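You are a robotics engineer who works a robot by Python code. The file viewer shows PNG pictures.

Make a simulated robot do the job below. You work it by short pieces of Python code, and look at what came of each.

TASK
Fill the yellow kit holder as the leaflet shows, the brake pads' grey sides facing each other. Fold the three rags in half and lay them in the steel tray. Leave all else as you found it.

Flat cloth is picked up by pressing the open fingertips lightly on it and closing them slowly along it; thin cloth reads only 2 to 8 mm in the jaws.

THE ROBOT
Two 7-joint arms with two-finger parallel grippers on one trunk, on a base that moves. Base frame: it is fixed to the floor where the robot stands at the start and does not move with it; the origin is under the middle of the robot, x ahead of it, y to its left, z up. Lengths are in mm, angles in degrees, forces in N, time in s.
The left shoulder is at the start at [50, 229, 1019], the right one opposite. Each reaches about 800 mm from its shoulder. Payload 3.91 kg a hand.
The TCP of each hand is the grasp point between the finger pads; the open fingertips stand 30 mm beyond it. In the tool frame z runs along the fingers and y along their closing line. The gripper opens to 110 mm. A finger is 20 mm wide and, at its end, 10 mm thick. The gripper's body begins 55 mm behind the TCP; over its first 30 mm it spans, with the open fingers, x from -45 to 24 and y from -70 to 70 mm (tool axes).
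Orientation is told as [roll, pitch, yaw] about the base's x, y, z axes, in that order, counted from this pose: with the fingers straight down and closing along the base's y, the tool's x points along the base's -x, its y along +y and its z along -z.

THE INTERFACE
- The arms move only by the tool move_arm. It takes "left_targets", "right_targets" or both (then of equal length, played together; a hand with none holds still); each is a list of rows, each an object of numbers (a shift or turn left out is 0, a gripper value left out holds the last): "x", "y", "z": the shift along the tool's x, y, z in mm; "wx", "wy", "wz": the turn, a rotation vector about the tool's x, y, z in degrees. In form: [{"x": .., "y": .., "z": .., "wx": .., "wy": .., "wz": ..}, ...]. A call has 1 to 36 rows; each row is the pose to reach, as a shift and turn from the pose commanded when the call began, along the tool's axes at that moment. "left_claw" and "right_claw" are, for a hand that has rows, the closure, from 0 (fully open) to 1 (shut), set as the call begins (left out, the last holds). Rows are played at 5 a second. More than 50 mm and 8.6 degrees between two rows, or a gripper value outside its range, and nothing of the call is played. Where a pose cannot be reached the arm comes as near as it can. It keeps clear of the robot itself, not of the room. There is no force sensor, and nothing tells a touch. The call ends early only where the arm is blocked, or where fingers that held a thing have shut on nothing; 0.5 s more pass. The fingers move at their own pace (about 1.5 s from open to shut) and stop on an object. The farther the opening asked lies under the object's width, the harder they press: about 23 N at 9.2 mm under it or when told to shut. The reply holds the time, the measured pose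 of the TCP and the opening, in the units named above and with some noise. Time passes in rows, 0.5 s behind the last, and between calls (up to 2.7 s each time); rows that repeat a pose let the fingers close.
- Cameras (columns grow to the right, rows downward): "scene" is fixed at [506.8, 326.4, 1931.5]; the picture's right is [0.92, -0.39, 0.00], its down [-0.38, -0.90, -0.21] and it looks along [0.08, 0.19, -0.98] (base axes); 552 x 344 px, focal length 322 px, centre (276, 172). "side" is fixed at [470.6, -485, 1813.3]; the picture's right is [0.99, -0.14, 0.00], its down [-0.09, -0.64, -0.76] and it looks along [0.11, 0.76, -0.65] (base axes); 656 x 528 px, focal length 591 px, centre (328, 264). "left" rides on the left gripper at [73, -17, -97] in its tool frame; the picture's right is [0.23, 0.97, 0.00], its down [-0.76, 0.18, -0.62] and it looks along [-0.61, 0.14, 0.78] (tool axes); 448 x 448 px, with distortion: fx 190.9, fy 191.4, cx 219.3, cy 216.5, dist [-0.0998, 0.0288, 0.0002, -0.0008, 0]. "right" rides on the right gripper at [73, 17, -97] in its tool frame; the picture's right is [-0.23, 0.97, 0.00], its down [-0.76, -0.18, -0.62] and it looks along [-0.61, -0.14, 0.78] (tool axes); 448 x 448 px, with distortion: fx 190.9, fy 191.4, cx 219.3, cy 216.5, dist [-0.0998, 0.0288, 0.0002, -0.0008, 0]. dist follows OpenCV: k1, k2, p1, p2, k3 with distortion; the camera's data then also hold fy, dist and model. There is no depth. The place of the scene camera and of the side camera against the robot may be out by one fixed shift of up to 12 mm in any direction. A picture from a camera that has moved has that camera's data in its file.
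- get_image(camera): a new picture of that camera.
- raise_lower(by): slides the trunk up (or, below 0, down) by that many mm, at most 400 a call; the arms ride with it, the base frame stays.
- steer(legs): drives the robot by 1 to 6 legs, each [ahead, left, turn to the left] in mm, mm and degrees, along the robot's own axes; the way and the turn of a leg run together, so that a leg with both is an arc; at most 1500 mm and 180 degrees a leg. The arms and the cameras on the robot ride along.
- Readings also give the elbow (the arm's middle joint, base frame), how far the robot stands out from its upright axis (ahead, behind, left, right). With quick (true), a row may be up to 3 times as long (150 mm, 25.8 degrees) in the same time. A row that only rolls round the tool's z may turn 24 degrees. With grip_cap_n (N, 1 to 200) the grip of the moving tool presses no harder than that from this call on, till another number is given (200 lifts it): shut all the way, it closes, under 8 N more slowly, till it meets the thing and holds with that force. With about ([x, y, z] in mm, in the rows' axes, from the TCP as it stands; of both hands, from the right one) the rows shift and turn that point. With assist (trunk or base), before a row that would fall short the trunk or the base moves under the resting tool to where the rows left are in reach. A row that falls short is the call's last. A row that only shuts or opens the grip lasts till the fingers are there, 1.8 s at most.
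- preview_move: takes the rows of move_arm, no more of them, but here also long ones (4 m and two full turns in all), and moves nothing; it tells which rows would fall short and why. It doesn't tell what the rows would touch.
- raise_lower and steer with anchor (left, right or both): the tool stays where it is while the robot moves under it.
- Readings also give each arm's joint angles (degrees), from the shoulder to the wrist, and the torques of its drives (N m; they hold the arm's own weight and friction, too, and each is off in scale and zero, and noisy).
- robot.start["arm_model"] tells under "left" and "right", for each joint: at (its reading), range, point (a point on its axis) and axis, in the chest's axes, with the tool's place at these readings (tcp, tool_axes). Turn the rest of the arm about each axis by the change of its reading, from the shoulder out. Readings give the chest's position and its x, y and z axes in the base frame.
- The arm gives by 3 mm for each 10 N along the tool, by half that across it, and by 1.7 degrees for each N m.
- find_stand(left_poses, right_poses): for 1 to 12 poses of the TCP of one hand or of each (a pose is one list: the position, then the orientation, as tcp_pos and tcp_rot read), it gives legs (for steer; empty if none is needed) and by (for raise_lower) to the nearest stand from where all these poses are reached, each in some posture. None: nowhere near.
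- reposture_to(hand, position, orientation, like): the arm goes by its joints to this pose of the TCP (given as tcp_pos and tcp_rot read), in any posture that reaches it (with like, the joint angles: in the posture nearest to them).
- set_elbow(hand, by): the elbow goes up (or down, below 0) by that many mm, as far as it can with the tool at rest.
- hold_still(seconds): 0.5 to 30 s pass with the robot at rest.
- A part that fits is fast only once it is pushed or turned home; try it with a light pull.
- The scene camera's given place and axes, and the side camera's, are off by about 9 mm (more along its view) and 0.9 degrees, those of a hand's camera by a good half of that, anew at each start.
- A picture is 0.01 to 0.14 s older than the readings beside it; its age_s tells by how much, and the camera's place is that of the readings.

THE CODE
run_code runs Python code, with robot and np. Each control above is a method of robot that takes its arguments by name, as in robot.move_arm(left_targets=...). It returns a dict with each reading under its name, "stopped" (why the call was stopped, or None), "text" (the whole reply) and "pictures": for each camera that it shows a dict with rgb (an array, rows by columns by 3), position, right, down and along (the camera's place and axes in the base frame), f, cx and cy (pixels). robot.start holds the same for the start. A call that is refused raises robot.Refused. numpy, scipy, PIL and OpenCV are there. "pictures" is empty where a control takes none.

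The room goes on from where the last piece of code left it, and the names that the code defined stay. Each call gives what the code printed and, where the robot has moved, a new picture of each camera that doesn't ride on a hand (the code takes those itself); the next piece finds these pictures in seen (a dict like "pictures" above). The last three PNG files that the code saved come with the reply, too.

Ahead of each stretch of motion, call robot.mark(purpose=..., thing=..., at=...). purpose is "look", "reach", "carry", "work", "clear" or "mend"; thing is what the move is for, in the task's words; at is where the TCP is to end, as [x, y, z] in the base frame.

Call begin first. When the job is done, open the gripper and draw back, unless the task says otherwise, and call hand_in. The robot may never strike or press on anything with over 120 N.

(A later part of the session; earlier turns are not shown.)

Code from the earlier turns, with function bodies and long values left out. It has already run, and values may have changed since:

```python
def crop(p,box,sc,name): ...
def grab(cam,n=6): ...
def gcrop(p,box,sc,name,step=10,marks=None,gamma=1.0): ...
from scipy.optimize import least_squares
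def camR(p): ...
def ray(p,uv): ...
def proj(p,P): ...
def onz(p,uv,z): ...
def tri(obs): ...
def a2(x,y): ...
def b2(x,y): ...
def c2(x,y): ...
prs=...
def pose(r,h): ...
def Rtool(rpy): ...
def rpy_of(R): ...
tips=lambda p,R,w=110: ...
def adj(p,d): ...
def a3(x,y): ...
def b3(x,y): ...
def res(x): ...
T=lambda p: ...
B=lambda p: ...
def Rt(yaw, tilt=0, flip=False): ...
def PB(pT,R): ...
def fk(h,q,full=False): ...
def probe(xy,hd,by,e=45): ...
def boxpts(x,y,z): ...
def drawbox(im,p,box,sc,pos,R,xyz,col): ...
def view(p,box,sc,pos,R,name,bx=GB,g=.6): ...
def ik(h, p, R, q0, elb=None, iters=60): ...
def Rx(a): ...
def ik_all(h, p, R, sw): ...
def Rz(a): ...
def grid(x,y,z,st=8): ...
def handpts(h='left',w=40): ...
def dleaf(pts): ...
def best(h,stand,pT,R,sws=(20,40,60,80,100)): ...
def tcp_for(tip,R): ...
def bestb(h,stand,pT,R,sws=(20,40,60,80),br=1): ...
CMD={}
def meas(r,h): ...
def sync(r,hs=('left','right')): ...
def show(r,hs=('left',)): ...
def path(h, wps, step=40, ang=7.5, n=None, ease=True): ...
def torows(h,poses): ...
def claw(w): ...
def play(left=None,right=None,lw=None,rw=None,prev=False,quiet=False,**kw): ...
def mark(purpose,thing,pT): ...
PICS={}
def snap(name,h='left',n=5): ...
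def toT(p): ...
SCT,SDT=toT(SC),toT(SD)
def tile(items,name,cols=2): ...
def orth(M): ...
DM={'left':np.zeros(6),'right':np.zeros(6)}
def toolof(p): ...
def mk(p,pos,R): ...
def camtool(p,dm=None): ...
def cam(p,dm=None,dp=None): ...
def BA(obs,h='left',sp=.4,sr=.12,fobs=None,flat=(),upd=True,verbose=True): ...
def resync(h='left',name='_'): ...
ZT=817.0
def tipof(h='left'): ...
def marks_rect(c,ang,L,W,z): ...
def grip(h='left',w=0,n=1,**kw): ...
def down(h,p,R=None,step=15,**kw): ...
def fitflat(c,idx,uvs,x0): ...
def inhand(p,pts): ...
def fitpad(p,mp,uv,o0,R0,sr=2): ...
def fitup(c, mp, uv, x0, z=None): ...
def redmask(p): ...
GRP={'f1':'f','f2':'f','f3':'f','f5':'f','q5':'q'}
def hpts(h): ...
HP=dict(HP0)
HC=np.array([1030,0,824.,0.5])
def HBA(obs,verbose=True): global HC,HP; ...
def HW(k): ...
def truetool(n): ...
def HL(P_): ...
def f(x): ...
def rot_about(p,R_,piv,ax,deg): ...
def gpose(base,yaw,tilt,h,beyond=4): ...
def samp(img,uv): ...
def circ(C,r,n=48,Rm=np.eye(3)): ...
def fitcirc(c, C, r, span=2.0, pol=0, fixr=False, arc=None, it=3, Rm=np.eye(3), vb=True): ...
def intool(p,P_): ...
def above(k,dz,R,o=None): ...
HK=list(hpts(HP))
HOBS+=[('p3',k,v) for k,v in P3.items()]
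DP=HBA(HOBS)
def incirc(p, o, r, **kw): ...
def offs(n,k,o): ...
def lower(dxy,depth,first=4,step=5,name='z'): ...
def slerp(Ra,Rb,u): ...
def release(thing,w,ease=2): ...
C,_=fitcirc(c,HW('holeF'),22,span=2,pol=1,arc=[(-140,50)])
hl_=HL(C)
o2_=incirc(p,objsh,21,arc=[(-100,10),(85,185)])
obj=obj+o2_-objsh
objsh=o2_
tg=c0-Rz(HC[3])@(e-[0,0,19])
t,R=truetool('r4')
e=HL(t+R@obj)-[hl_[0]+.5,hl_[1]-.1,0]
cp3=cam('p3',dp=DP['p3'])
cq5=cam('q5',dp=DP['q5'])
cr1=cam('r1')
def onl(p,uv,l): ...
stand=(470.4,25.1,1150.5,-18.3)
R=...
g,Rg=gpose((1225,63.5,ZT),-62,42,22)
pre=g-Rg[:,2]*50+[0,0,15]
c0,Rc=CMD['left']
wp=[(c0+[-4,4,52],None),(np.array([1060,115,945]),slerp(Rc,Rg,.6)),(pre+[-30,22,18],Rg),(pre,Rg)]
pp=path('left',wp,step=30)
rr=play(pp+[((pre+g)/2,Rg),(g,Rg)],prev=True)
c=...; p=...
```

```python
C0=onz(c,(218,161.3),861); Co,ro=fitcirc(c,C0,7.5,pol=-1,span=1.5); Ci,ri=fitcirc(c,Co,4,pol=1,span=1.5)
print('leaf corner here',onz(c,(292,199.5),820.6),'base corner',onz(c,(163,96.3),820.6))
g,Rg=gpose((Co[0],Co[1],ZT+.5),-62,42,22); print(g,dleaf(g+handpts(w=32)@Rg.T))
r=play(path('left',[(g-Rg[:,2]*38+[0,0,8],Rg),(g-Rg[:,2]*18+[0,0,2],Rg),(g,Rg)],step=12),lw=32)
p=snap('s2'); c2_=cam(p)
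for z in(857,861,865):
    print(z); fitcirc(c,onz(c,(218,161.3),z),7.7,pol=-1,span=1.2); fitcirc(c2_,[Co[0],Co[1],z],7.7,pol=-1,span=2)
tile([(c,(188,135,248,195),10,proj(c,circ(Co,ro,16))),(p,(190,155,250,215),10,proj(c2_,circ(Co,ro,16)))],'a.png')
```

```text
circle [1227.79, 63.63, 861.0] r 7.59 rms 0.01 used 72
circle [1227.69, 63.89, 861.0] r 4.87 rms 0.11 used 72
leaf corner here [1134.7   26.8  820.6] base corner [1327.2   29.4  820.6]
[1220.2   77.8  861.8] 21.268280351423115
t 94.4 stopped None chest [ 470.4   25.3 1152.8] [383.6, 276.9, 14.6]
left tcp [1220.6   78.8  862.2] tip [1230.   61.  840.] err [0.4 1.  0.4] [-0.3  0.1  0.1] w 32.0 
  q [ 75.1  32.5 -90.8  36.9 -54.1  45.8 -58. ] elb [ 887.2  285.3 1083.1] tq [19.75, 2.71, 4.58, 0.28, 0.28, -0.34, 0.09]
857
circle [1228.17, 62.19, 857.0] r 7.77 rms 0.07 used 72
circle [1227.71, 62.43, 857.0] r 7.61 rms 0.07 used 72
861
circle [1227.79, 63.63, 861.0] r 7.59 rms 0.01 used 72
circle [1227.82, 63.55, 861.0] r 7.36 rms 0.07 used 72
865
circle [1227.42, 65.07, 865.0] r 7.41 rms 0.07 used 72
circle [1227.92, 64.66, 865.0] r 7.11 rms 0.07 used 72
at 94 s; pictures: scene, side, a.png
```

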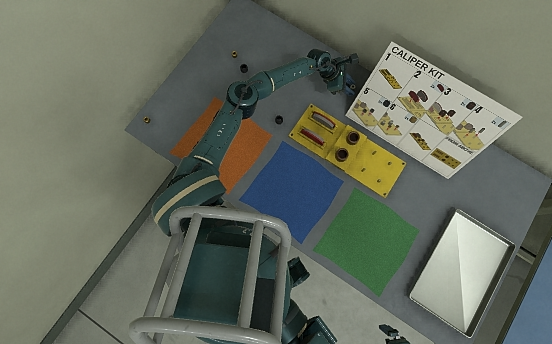

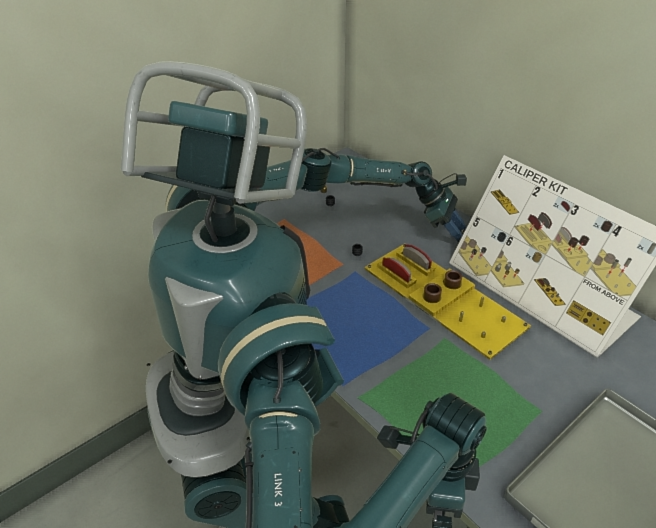

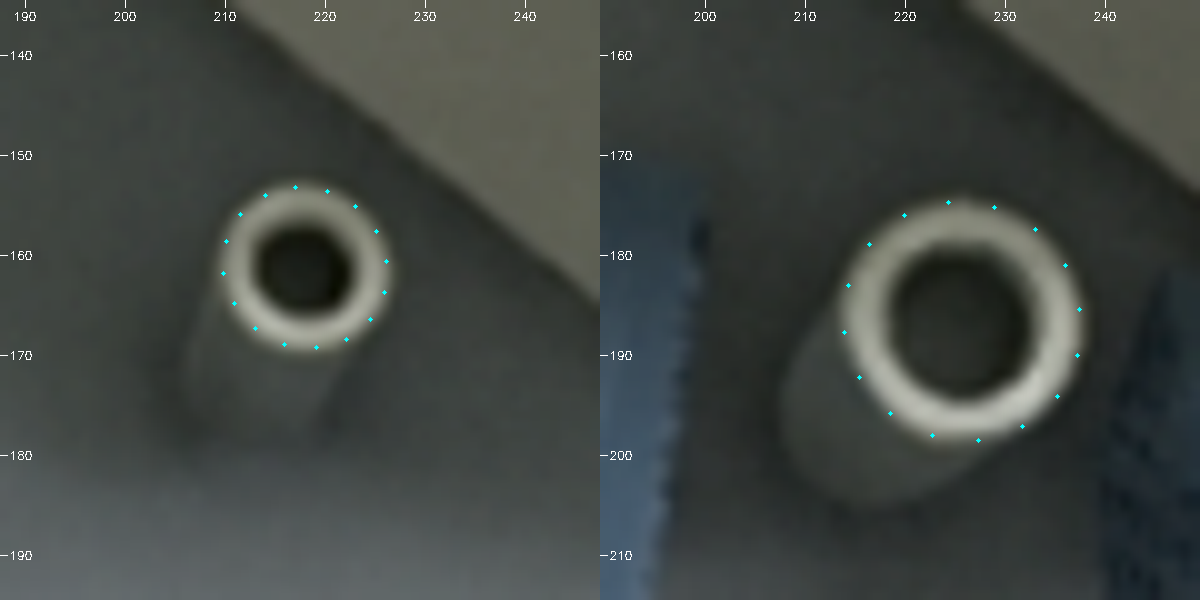

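```python
r=grip()
p=snap('s3',n=8); c=cam(p)
Ct,rt=fitcirc(c,[1227.8,63.6,861],7.4,pol=-1,span=1.5,arc=[(-110,-10),(70,170)]); Ci,ri=fitcirc(c,Ct,4.8,pol=1,span=1.2)
tile([(PICS['s2'],(195,165,245,215),12,proj(cam('s2'),circ([1227.8,63.6,ZT],7.4,16)),.5),(p,(195,165,245,215),12,proj(c,np.vstack([circ(Ct,rt,16),circ([Ct[0],Ct[1],ZT],7.4,16)])),.5)],'a.png')
```

```text
t 95.1 stopped None chest [ 470.3   25.2 1152.8] [383.6, 276.9, 14.6]
left tcp [1220.6   78.1  863.6] tip [1230.2   60.4  841.4] err [0.4 0.3 1.8] [-0.  -0.4  0.1] w 14.9 
  q [ 75.3  32.9 -91.2  37.8 -54.6  45.1 -57.5] elb [ 886.7  288.3 1084.1] tq [17.84, 2.01, 4.48, 0.01, 0.25, -0.21, -0.03]
circle [1228.46, 63.94, 861.0] r 7.38 rms 0.03 used 40
circle [1228.38, 64.06, 861.0] r 5.15 rms 0.0 used 72
at 95 s; pictures: scene, side, a.png
```

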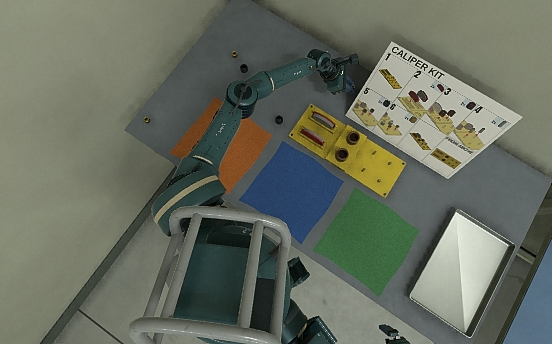

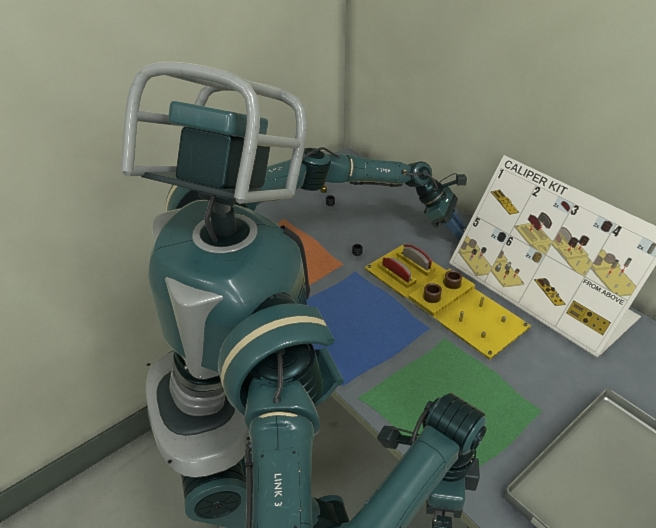

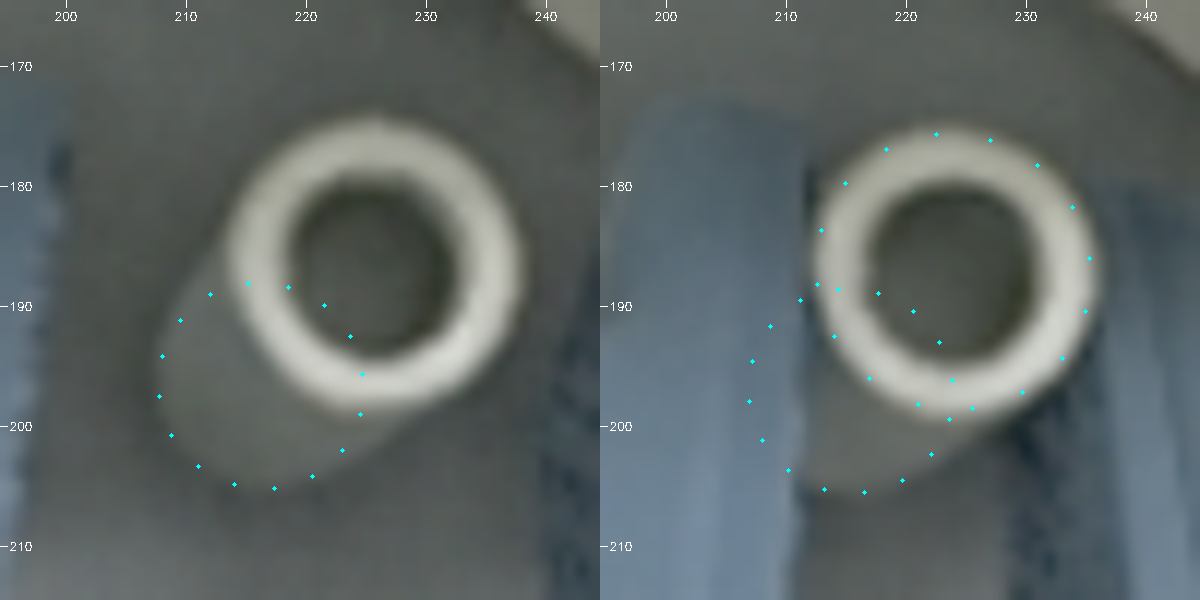

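```python
objsh=intool(p,Ct); obj=intool(p,[Ct[0],Ct[1],ZT]); print(obj,objsh)
Rp=Rt(-50,42,True); dd=Rz(-50)@[1,0,0]; c0,Rc=CMD['left']
gp=above('pegLB',58,Rp)-dd*26-[0,3,0]
wp=[(c0+[-2,4,14],None),(c0+[-45,45,62],None),(np.array([1085,70,950]),None),(gp+[-6,45,20],Rp),(gp,Rp)]
pp=path('left',wp,step=30)
print([round(dleaf(q+handpts(w=16)@R_.T)) for q,R_ in pp]); print([(q+R_@obj).round().tolist() for q,R_ in pp])
rr=play(pp+[(above('pegLB',30,Rp),Rp),(above('pegLB',-2,Rp),Rp)],prev=True)
if 'every row' in rr['text']:
    mark('carry','slide pin',above('pegLB',0,Rp))
    r=play(pp)
    p=snap('s4',n=8); GRP['s4']='s'; c=cam(p,dp=DP['p3'])
    gcrop(p,(60,20,420,280),3.5,'a.png',20,proj(c,np.array([HW(k) for k in HK])),gamma=.9)
```

```text
[-19.1   0.2  45.4] [10.5 -0.1 12.8]
[29, 46, 68, 82, 88, 91, 97, 103, 113, 125, 133, 135, 127, 120]
[[1226.0, 67.0, 829.0], [1214.0, 84.0, 851.0], [1195.0, 104.0, 869.0], [1175.0, 108.0, 881.0], [1149.0, 98.0, 891.0], [1122.0, 81.0, 899.0], [1098.0, 62.0, 903.0], [1082.0, 42.0, 904.0], [1067.0, 17.0, 903.0], [1054.0, -11.0, 903.0], [1046.0, -40.0, 903.0], [1044.0, -67.0, 902.0], [1047.0, -94.0, 891.0], [1050.0, -107.0, 883.0]]
every row is in reach
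t 98.5 stopped None chest [ 470.2   25.1 1150.6] [383.6, 276.9, 14.6]
left tcp [1039.8  -94.   930.5] tip [1052.9 -109.5  908.3] err [0.2 0.2 1.2] [-0.2 -0.4  0.1] w 14.9 
  q [  94.7   32.1 -110.9   96.3 -122.3   38.8   52.4] elb [ 895.7  282.3 1166. ] tq [17.64, 1.07, 7.36, -0.29, -0.26, -0.38, -0.02]
at 98 s; pictures: scene, side, a.png
```

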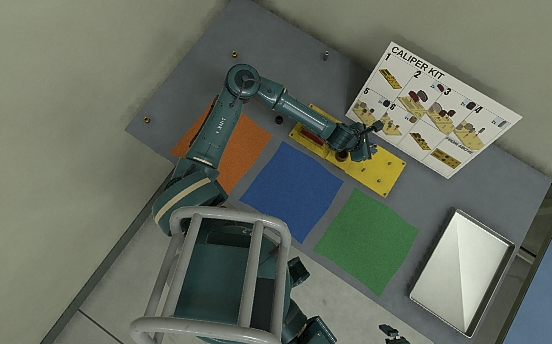

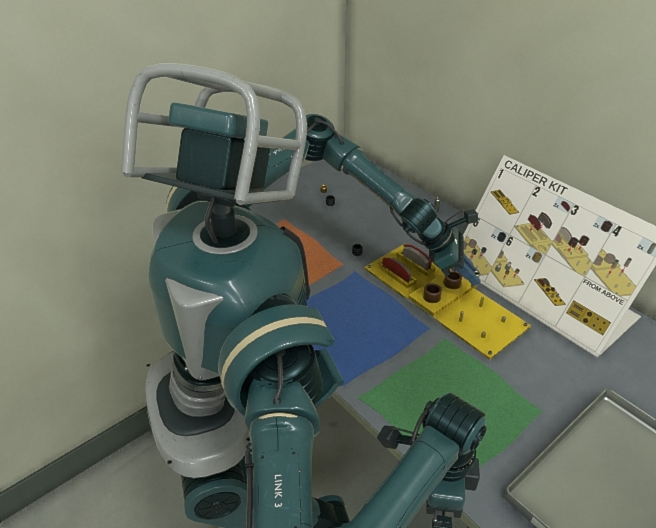

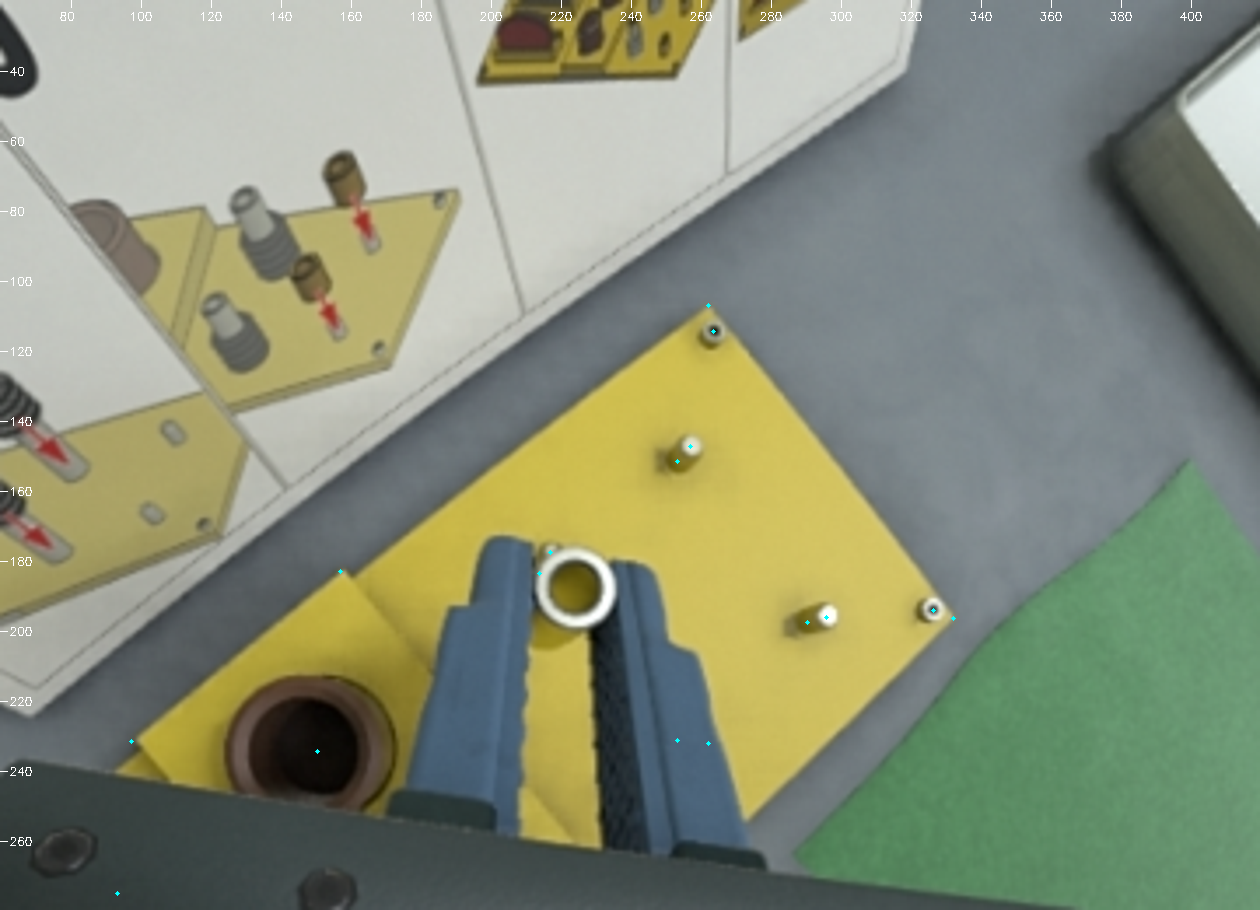

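```python
def blob(p,uv,kind,rad):
    a=p['rgb'].astype(float); u=np.array(uv,float)
    for it in range(4):
        xs,ys=np.meshgrid(np.arange(-rad,rad+.01,.25),np.arange(-rad,rad+.01,.25)); m=xs**2+ys**2<=rad**2
        v=samp(a,np.stack([u[0]+xs,u[1]+ys],-1))
        f_=-v.sum(-1) if kind=='dark' else v[...,2]
        lo,hi=np.percentile(f_[m],[40,98]); w=np.clip(f_-(lo+hi)/2,0,(hi-lo)/3)*m
        u=u+[(w*xs).sum()/w.sum(),(w*ys).sum()/w.sum()]
    return u
def autopick(n,keys,dp):
    c=cam(n,dp=dp); o={}
    for k in keys:
        uv=proj(c,HW(k)); sc=191/np.linalg.norm(HW(k)-c['position'])
        o[k]=tuple(blob(c,uv,'dark',3.2*sc) if k.startswith('scr') else blob(c,uv,'blue',5*sc))
    return o
def reg(n,picks,dp0,sp=1.5,sr=.25):
    ks=list(picks); Pw=np.array([HW(k) for k in ks]); uv=np.array([picks[k] for k in ks])
    so=least_squares(lambda d:np.r_[(proj(cam(n,dp=d),Pw)-uv).ravel()/.25,(d-dp0)/[sp,sp,sp,sr,sr,sr]],dp0,loss='soft_l1',f_scale=2)
    DP[n]=so.x; print('reg',so.x.round(2).tolist(),{k:(e*.25).round(1).tolist() for k,e in zip(ks,so.fun[:-6].reshape(-1,2))}); return so.x
pk=autopick('s4',['scrBR','scrFR','pegSB','pegSF'],DP['p3']); print(pk)
s4=PICS['s4']; ct=cam(s4); t,R=toolof(s4)
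tile([(s4,(195,165,245,215),12,proj(ct,np.vstack([circ(t+R@objsh,7.4,16),circ(t+R@obj,7.4,16)])),.9),(s4,(235,100,285,160),10,np.array(list(pk.values())),.9),(s4,(280,170,340,220),10,np.array(list(pk.values())),.9),(s4,(90,175,170,240),7.5,None,.9)],'a.png')
```

```text
{'scrBR': (np.float64(263.6823837896266), np.float64(114.01596544020866)), 'scrFR': (np.float64(326.16867328729495), np.float64(193.68304595394008)), 'pegSB': (np.float64(257.17728903020003), np.float64(146.93280204231692)), 'pegSF': (np.float64(296.27776449826547), np.float64(195.36862838736693))}
at 98 s; pictures: a.png
```

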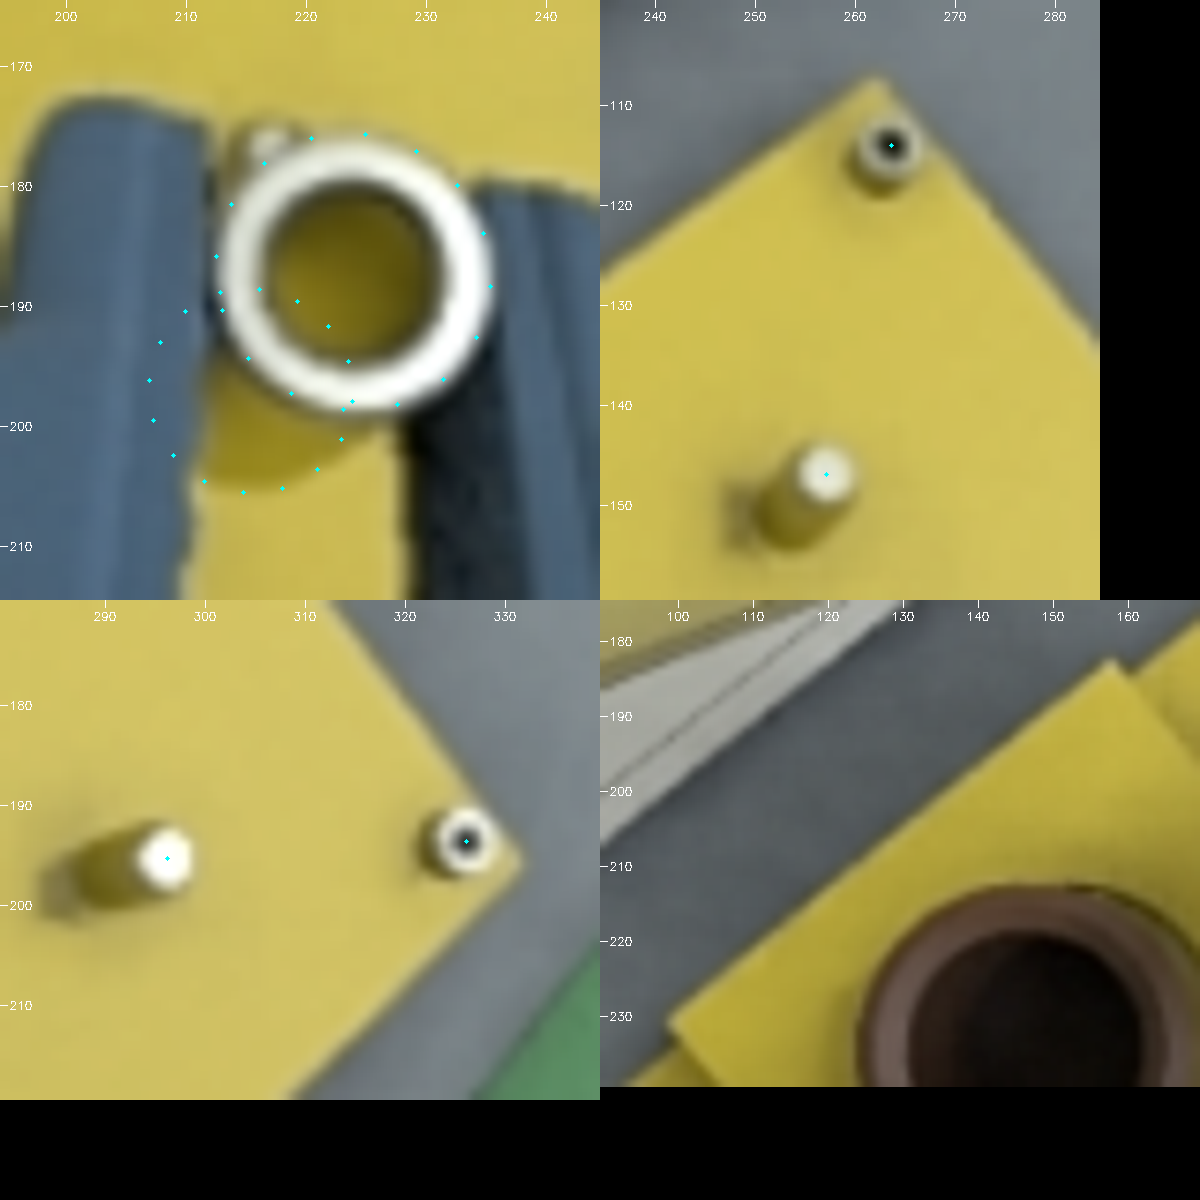

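```python
S4=dict(pk); S4.update({'pegLB':(217,176.6),'kBR':(157.7,182),'kBL':(98.3,230.7),'cBR':(262.2,106.7),'cFR':(332.3,195.8)})
HOBS+=[('s4',k,v) for k,v in S4.items()]
for n,ks in(('p4',['scrBR','scrFR','pegSB','pegSF','pegLB','pegLF']),('r3',['scrBR','scrFR','scrBL','pegSF','pegLF']),('r4',['scrFR','pegSF','pegLF'])):
    GRP[n]=n[0]; HOBS+=[(n,k,v) for k,v in autopick(n,ks,DP['p3']).items()]
keepDM=DM['left'].copy(); o_px=inhand(s4,np.array([obj,objsh]))
DP.update(HBA(HOBS))
def reanchor(p,o,uv):
    # keep the part on its pixel after the mount's estimate has changed
    a,d=ray(camtool(p),uv); return a+d*((o-a)@d)
obj,objsh=reanchor(s4,obj,o_px[0]),reanchor(s4,objsh,o_px[1]); print(obj,objsh)
e=offs('s4','pegLB',obj); print(e,offs('s4','pegLB',objsh))
c0,Rc=CMD['left']; tg=c0-Rz(HC[3])@(e-[0,0,HP['zp']+6])
r=play(path('left',[(tg+[-2,2,13],None),(tg+[0,0,5],None),(tg,None)],step=11))
p=snap('s5',n=8); DP['s5']=DP['s4']; print(offs('s5','pegLB',obj))
pk=autopick('s5',['scrBR','scrFR','pegSB','pegSF'],DP['s4']); reg('s5',pk,DP['s4'],sp=.5,sr=.12); print(offs('s5','pegLB',obj))
c=cam(p,dp=DP['s5']); gcrop(p,(60,90,380,280),4,'a.png',20,proj(c,np.array([HW(k) for k in HK])),gamma=.9)
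```

```text
dm [-3.01, 0.2, 3.88, -0.07, -0.47, 0.37] HC [1028.85, -0.0, 824.96, 0.09] cost 38
{'W': 74.8, 'L1': 159.6, 'L0': -238.8, 'zs': 4.8, 'sa': 64.9, 'sl1': 150.8, 'sl0': -229.9, 'bi': 43.2, 'bo': 26.3, 'bl1': 130.3, 'bl0': 39.0, 'zw': 10.4, 'oa': 19.2, 'ol1': 138.6, 'ol0': 31.2, 'zo': 11.7, 'k1': 5.8, 'k0': -74.3, 'zk': 12.9, 'pa': 37.0, 'pl': -124.3, 'ql': -189.3, 'zp': 29.0, 'zq': 13.2, 'hl': -33.6, 'ha': 37.0}
{'f': [-0.52, -0.94, -0.16, 0.08, -0.11, -0.35], 'p': [0.49, 1.97, -0.45, -0.01, 0.05, 0.02], 'q': [-0.05, 0.47, -0.65, 0.25, 0.03, 0.05], 'r': [0.38, 2.07, -0.58, -0.06, 0.05, -0.01], 's': [-0.31, 2.52, 0.37, 0.14, -0.06, 0.07]}
big [(('p3', 'pegSB0'), [0.2, -0.8])]
[-19.3   0.   45.3] [10.3 -0.2 12.7]
[-15.8  20.8  59. ] [-15.9  20.7 103. ]
t 99.9 stopped None chest [ 470.2   25.  1150.6] [383.6, 276.9, 14.6]
left tcp [1056.3 -115.   906. ] tip [1069.3 -130.4  883.8] err [0.9 0.  0.7] [-0.2 -0.4 -0.1] w 14.9 
  q [  91.    27.2 -110.5   88.1 -121.9   36.2   50.1] elb [ 899.3  256.2 1149. ] tq [17.46, 1.04, 7.41, -0.9, -0.31, -0.4, 0.1]
[ 0.5 -0.5 35. ]
reg [0.22, 2.64, 0.32, 0.14, -0.11, 0.06] {'scrBR': [0.1, 0.0], 'scrFR': [0.1, 0.1], 'pegSB': [-0.1, -0.1], 'pegSF': [-0.3, -0.1]}
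[ 1.  -0.4 34.9]
at 100 s; pictures: scene, side, a.png
```

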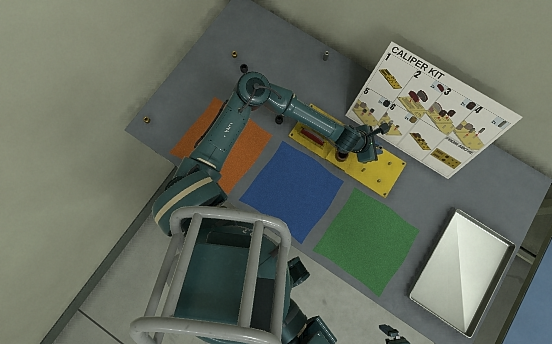

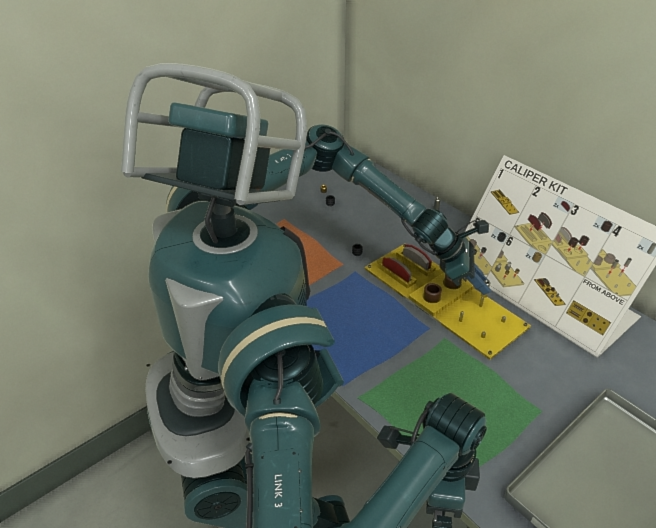

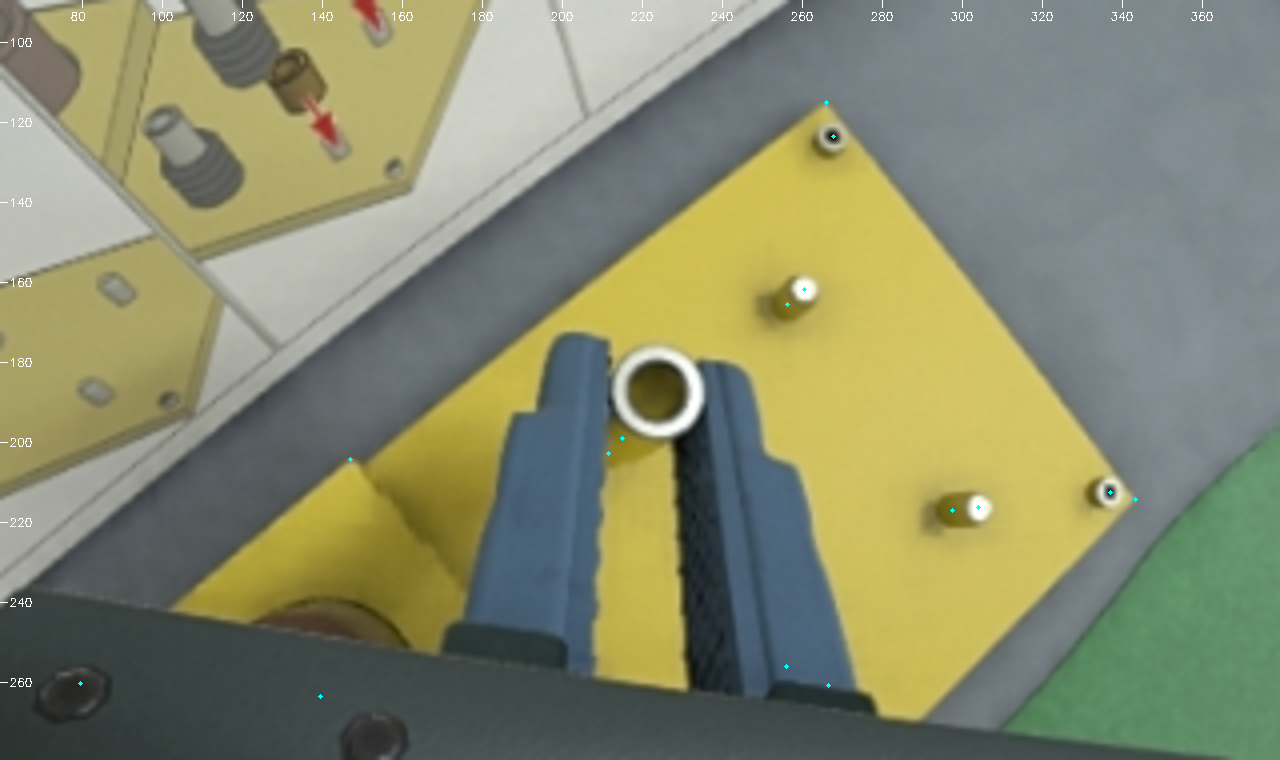

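```python
def insert(n,k,ztop,thing,enter=6,press=2.2):
    e=offs(n,k,obj); mark('work',thing,CMD['left'][0]-[0,0,e[2]])
    d1=e[2]-ztop+enter
    p=lower(-e[:2],d1,first=min(2.5,(e[2]-ztop)/2),step=4,name=n+'a'); DP[n+'a']=DP[n]; e=offs(n+'a',k,obj); print('now',e)
    gv=toolof(p)[0]-CMD['left'][0]; px=inhand(p,objsh)
    if gv[2]>2.2 or np.abs(gv[:2]).max()>2: print('RESISTS'); return p,False
    c0,Rc=CMD['left']
    r=play(path('left',[(c0-[0,0,e[2]+press],None)],step=7))
    p=snap(n+'b'); DP[n+'b']=DP[n]; print('end',offs(n+'b',k,obj),'give',toolof(p)[0]-CMD['left'][0]); return p,True
p,ok=insert('s5','pegLB',HP['zp'],'slide pin')
t,R=toolof(p); ct=cam(p)
tile([(p,(180,150,260,230),7.5,proj(ct,circ(t+R@objsh,7.4,16)),.9),(grab('side',6),(440,260,520,340),7.5,None,.9)],'a.png')
```

```text
t 101.2 stopped None chest [ 470.2   25.1 1150.6] [383.6, 276.9, 14.6]
left tcp [1054.9 -114.4  894.4] tip [1067.9 -129.9  872.2] err [0.5 0.2 0.9] [-0.2 -0.4 -0.1] w 14.9 
  q [  89.5   27.1 -110.5   87.7 -123.9   35.7   51.1] elb [ 899.6  254.9 1141. ] tq [17.22, 0.28, 7.21, -0.72, -0.33, -0.38, 0.09]
moved [ -1.2   0.8 -11.6] give [0.6 0.3 0.9]
now [-0.2  0.4 23.3]
t 102.5 stopped None chest [ 469.9   25.4 1149.2] [383.6, 276.9, 14.6]
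left tcp [1055.  -114.4  872. ] tip [1068.1 -130.   849.9] err [0.6 0.1 4. ] [-0.3 -0.6 -0. ] w 14.9 
  q [  87.6   26.1 -111.9   86.  -127.    33.6   53.4] elb [ 899.3  250.5 1129. ] tq [14.14, 0.48, 5.66, 0.09, -0.07, -0.17, 0.01]
end [-0.1  0.1  0.7] give [0.5 0.1 3.7]
at 103 s; pictures: scene, side, a.png
```

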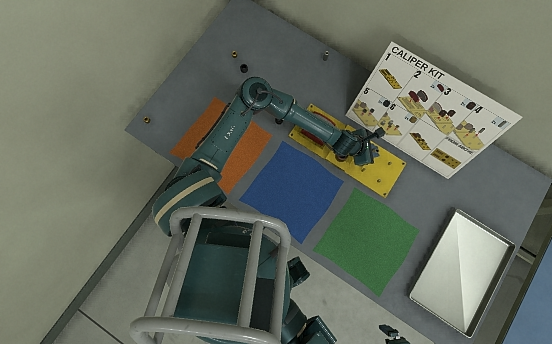

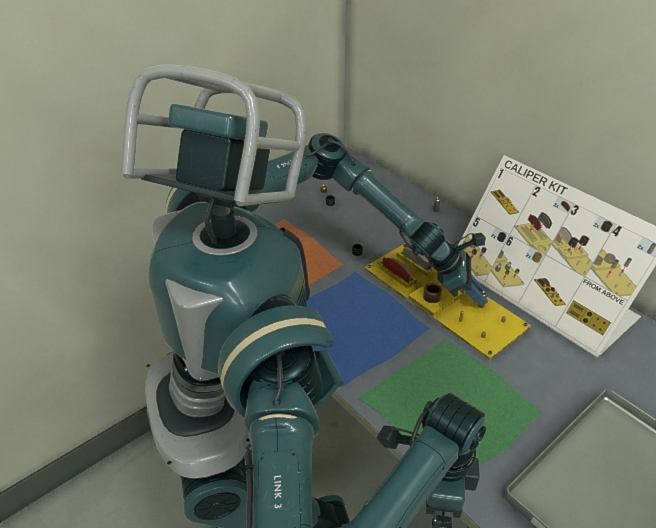

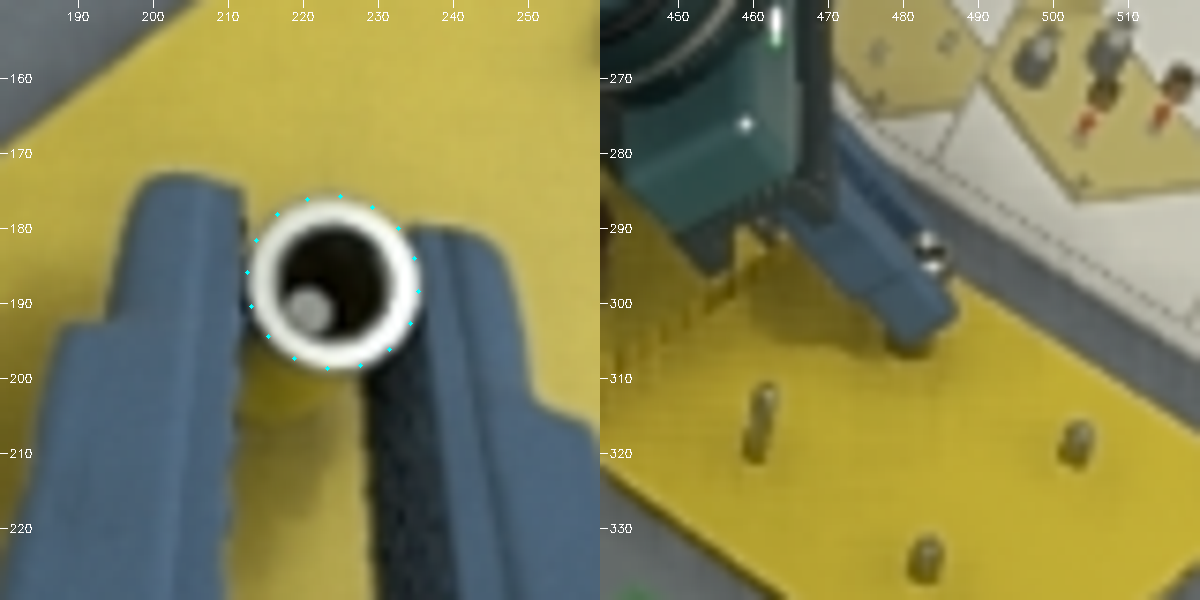

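```python
g,Rg=gpose((1290,211,ZT+.5),-25,42,22); pre=g-Rg[:,2]*50+[0,0,15]
c0,Rc=CMD['left']
wp=[(c0-Rc[:,2]*25+[0,0,30],None),(np.array([1060,10,950]),None),(np.array([1150,170,950]),slerp(Rc,Rg,.7)),(pre+[-25,0,14],Rg),(pre,Rg)]
pp=path('left',wp,step=33); print([round(dleaf(q+handpts(w=34)@R_.T)) for q,R_ in pp])
rr=play(pp+[((pre+g)/2,Rg),(g,Rg)],prev=True)
if 'every row' in rr['text']:
    release('slide pin',34,ease=3)
    mark('reach','slide pin',g)
    r=play(path('left',wp,step=33))
    p=snap('t1'); c=cam(p)
    gcrop(p,(0,0,448,280),2.8,'a.png',20,proj(c,np.array([[1290,211,ZT],[1290,211,861]])),gamma=.7)
```

```text
[84, 103, 109, 112, 110, 106, 102, 105, 113, 114, 118, 128, 145, 157, 150, 147]
every row is in reach
t 106.9 stopped None chest [ 470.2   25.1 1151.1] [383.6, 276.9, 14.6]
left tcp [1245.5  232.2  914.3] tip [1263.7  223.8  892. ] err [0.4 0.3 0.3] [-0.1  0.1  0.2] w 33.7 
  q [  89.6   51.9 -110.3   58.5  -76.9   30.4   -2.9] elb [ 858.8  382.  1142.8] tq [16.4, 0.38, 6.04, -1.75, 0.0, -0.57, 0.06]
at 107 s; pictures: scene, side, a.png
```

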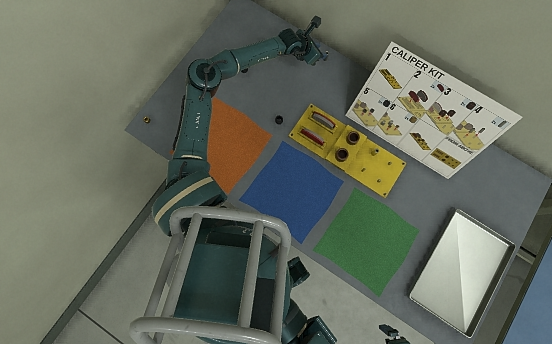

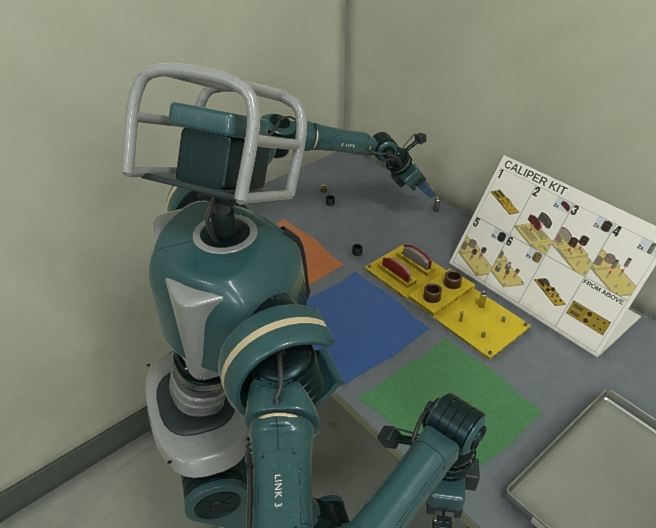

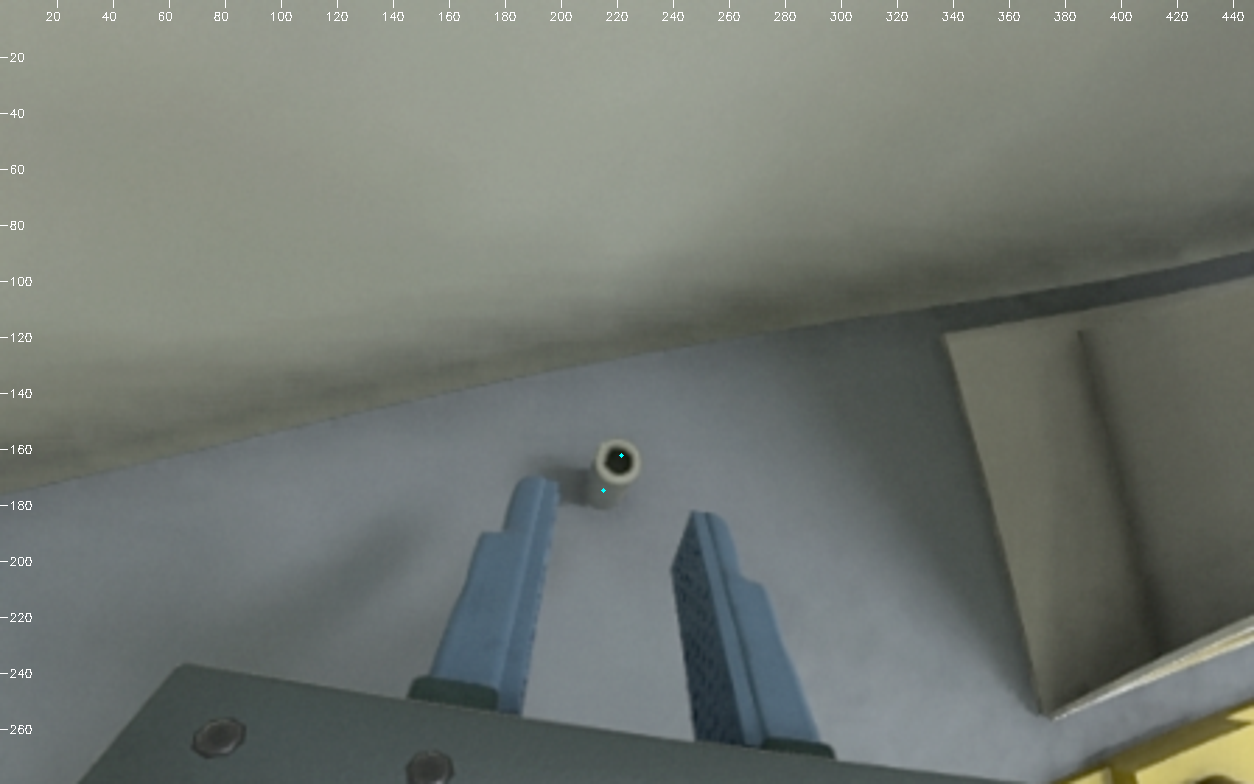

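```python
Co,ro=fitcirc(c,onz(c,(220.3,164),861),7.5,pol=-1,span=1.3); Ci,ri=fitcirc(c,Co,4.9,pol=1,span=1.3)
g,Rg=gpose((Ci[0],Ci[1],ZT+.5),-25,42,22)
r=play(path('left',[(g-Rg[:,2]*38+[0,0,8],Rg),(g-Rg[:,2]*18+[0,0,2],Rg),(g,Rg)],step=13))
p=snap('t2',n=3); C,_=fitcirc(cam(p),Ci,5,pol=1,span=1.5); print('in tool',intool(p,C))
assert abs(intool(p,C)[1])<2.5
r=grip()
p=snap('t3',n=8); c=cam(p)
Ct,rt=fitcirc(c,C,5,pol=1,span=1.5)
objsh=intool(p,Ct); obj=intool(p,[Ct[0],Ct[1],ZT]); print(obj,objsh)
tile([(PICS['t2'],(195,165,245,215),12,proj(cam('t2'),circ([C[0],C[1],ZT],7.4,16)),.6),(p,(195,165,245,215),12,proj(c,np.vstack([circ(Ct,7.4,16),circ([Ct[0],Ct[1],ZT],7.4,16)])),.6)],'a.png')
```

```text
circle [1288.35, 212.33, 861.0] r 7.34 rms 0.08 used 72
circle [1288.32, 212.11, 861.0] r 4.69 rms 0.09 used 72
t 108.4 stopped None chest [ 470.5   25.  1151.1] [383.6, 276.9, 14.6]
left tcp [1273.7  218.7  862.6] tip [1291.9  210.1  840.3] err [-0.  -0.2  0.8] [-0.2  0.1  0.1] w 33.7 
  q [  78.5   40.9 -101.9   38.6  -67.1   30.1  -18.1] elb [ 878.2  329.  1098. ] tq [18.56, 2.22, 4.46, -1.24, 0.02, -0.46, 0.11]
circle [1288.09, 212.09, 861.0] r 5.04 rms 0.1 used 72
in tool [11.2  0.  11.7]
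t 109.2 stopped None chest [ 470.4   25.1 1151.1] [383.6, 276.9, 14.6]
left tcp [1274.4  219.2  862.6] tip [1292.6  210.6  840.3] err [0.7 0.3 0.8] [-0.2  0.1  0.1] w 14.9 
  q [  78.3   40.7 -101.6   38.1  -66.8   30.3  -18.6] elb [ 878.5  327.7 1096.9] tq [18.06, 2.79, 4.28, -0.98, 0.06, -0.39, 0.07]
circle [1288.46, 212.71, 861.0] r 5.11 rms 0.1 used 72
[-18.7  -0.2  44.2] [10.7 -0.1 11.5]
at 109 s; pictures: scene, side, a.png
```

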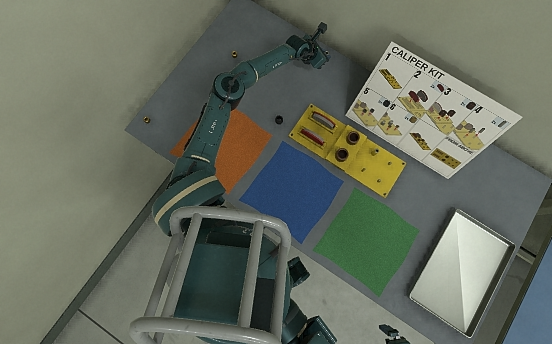

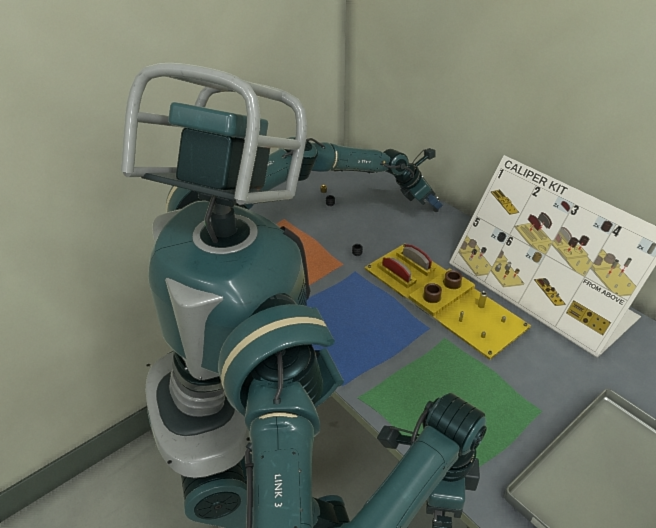

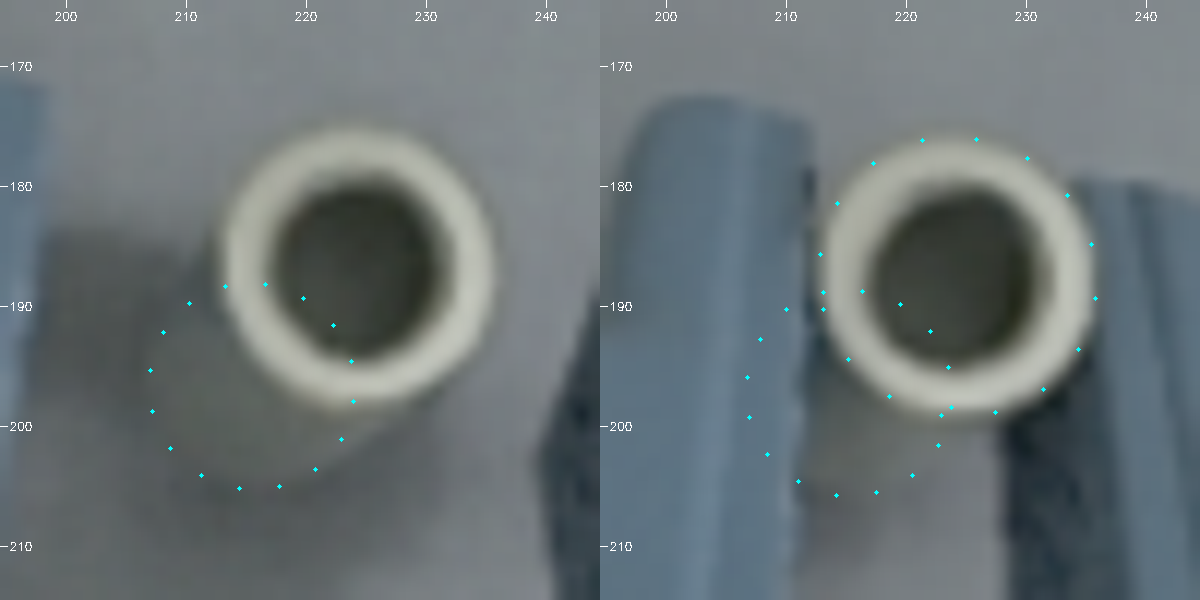

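```python
c0,Rc=CMD['left']
gp=above('pegLF',56,Rp)-dd*6-[0,2.5,0]
wp=[(c0+[-6,2,25],None),(c0+[-70,-10,70],slerp(Rc,Rp,.2)),(np.array([1060,70,955]),slerp(Rc,Rp,.8)),(gp+[-2,45,22],Rp),(gp,Rp)]
pp=path('left',wp,step=33)
print(min([round(dleaf(q+handpts(w=16)@R_.T)) for q,R_ in pp])); print([(q+R_@obj).round().tolist() for q,R_ in pp])
rr=play(pp+[(above('pegLF',30,Rp),Rp),(above('pegLF',-2,Rp),Rp)],prev=True)
if 'every row' in rr['text']:
    mark('carry','slide pin',above('pegLF',0,Rp))
    r=play(pp)
    p=snap('t4',n=8); GRP['t4']='t'
    pk=autopick('t4',['scrBR','scrFR','pegSB','pegSF'],DP['s5']); reg('t4',pk,DP['s5']); print(offs('t4','pegLF',obj))
    c=cam(p,dp=DP['t4']); t,R=toolof(p)
    gcrop(p,(60,20,380,280),4,'a.png',20,np.vstack([proj(c,np.array([HW(k) for k in HK])),proj(cam(p),circ(t+R@obj,7.4,16))]),gamma=.9)
```

```text
123
[[1285.0, 214.0, 833.0], [1269.0, 213.0, 858.0], [1239.0, 207.0, 878.0], [1211.0, 199.0, 888.0], [1186.0, 185.0, 894.0], [1162.0, 165.0, 900.0], [1137.0, 140.0, 904.0], [1114.0, 113.0, 907.0], [1092.0, 85.0, 909.0], [1071.0, 59.0, 910.0], [1050.0, 33.0, 909.0], [1027.0, 6.0, 909.0], [1006.0, -22.0, 907.0], [992.0, -50.0, 905.0], [986.0, -79.0, 903.0], [987.0, -108.0, 890.0], [988.0, -122.0, 881.0]]
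every row is in reach
t 113.1 stopped None chest [ 470.4   25.4 1148.8] [383.6, 276.9, 14.6]
left tcp [ 978.6 -110.3  927.4] tip [ 991.6 -125.7  905.1] err [0.6 0.1 1.1] [-0.1 -0.1  0. ] w 14.9 
  q [  94.1   30.4 -109.8  106.4 -131.6   46.6   65.7] elb [ 897.5  273.2 1162. ] tq [15.78, 1.08, 7.32, 0.12, -0.42, -0.23, 0.0]
reg [0.31, 2.18, 0.29, 0.16, -0.11, 0.01] {'scrBR': [-0.0, 0.0], 'scrFR': [0.0, 0.0], 'pegSB': [0.1, -0.1], 'pegSF': [-0.0, -0.0]}
[-2.6  4.6 57.3]
at 113 s; pictures: scene, side, a.png
```

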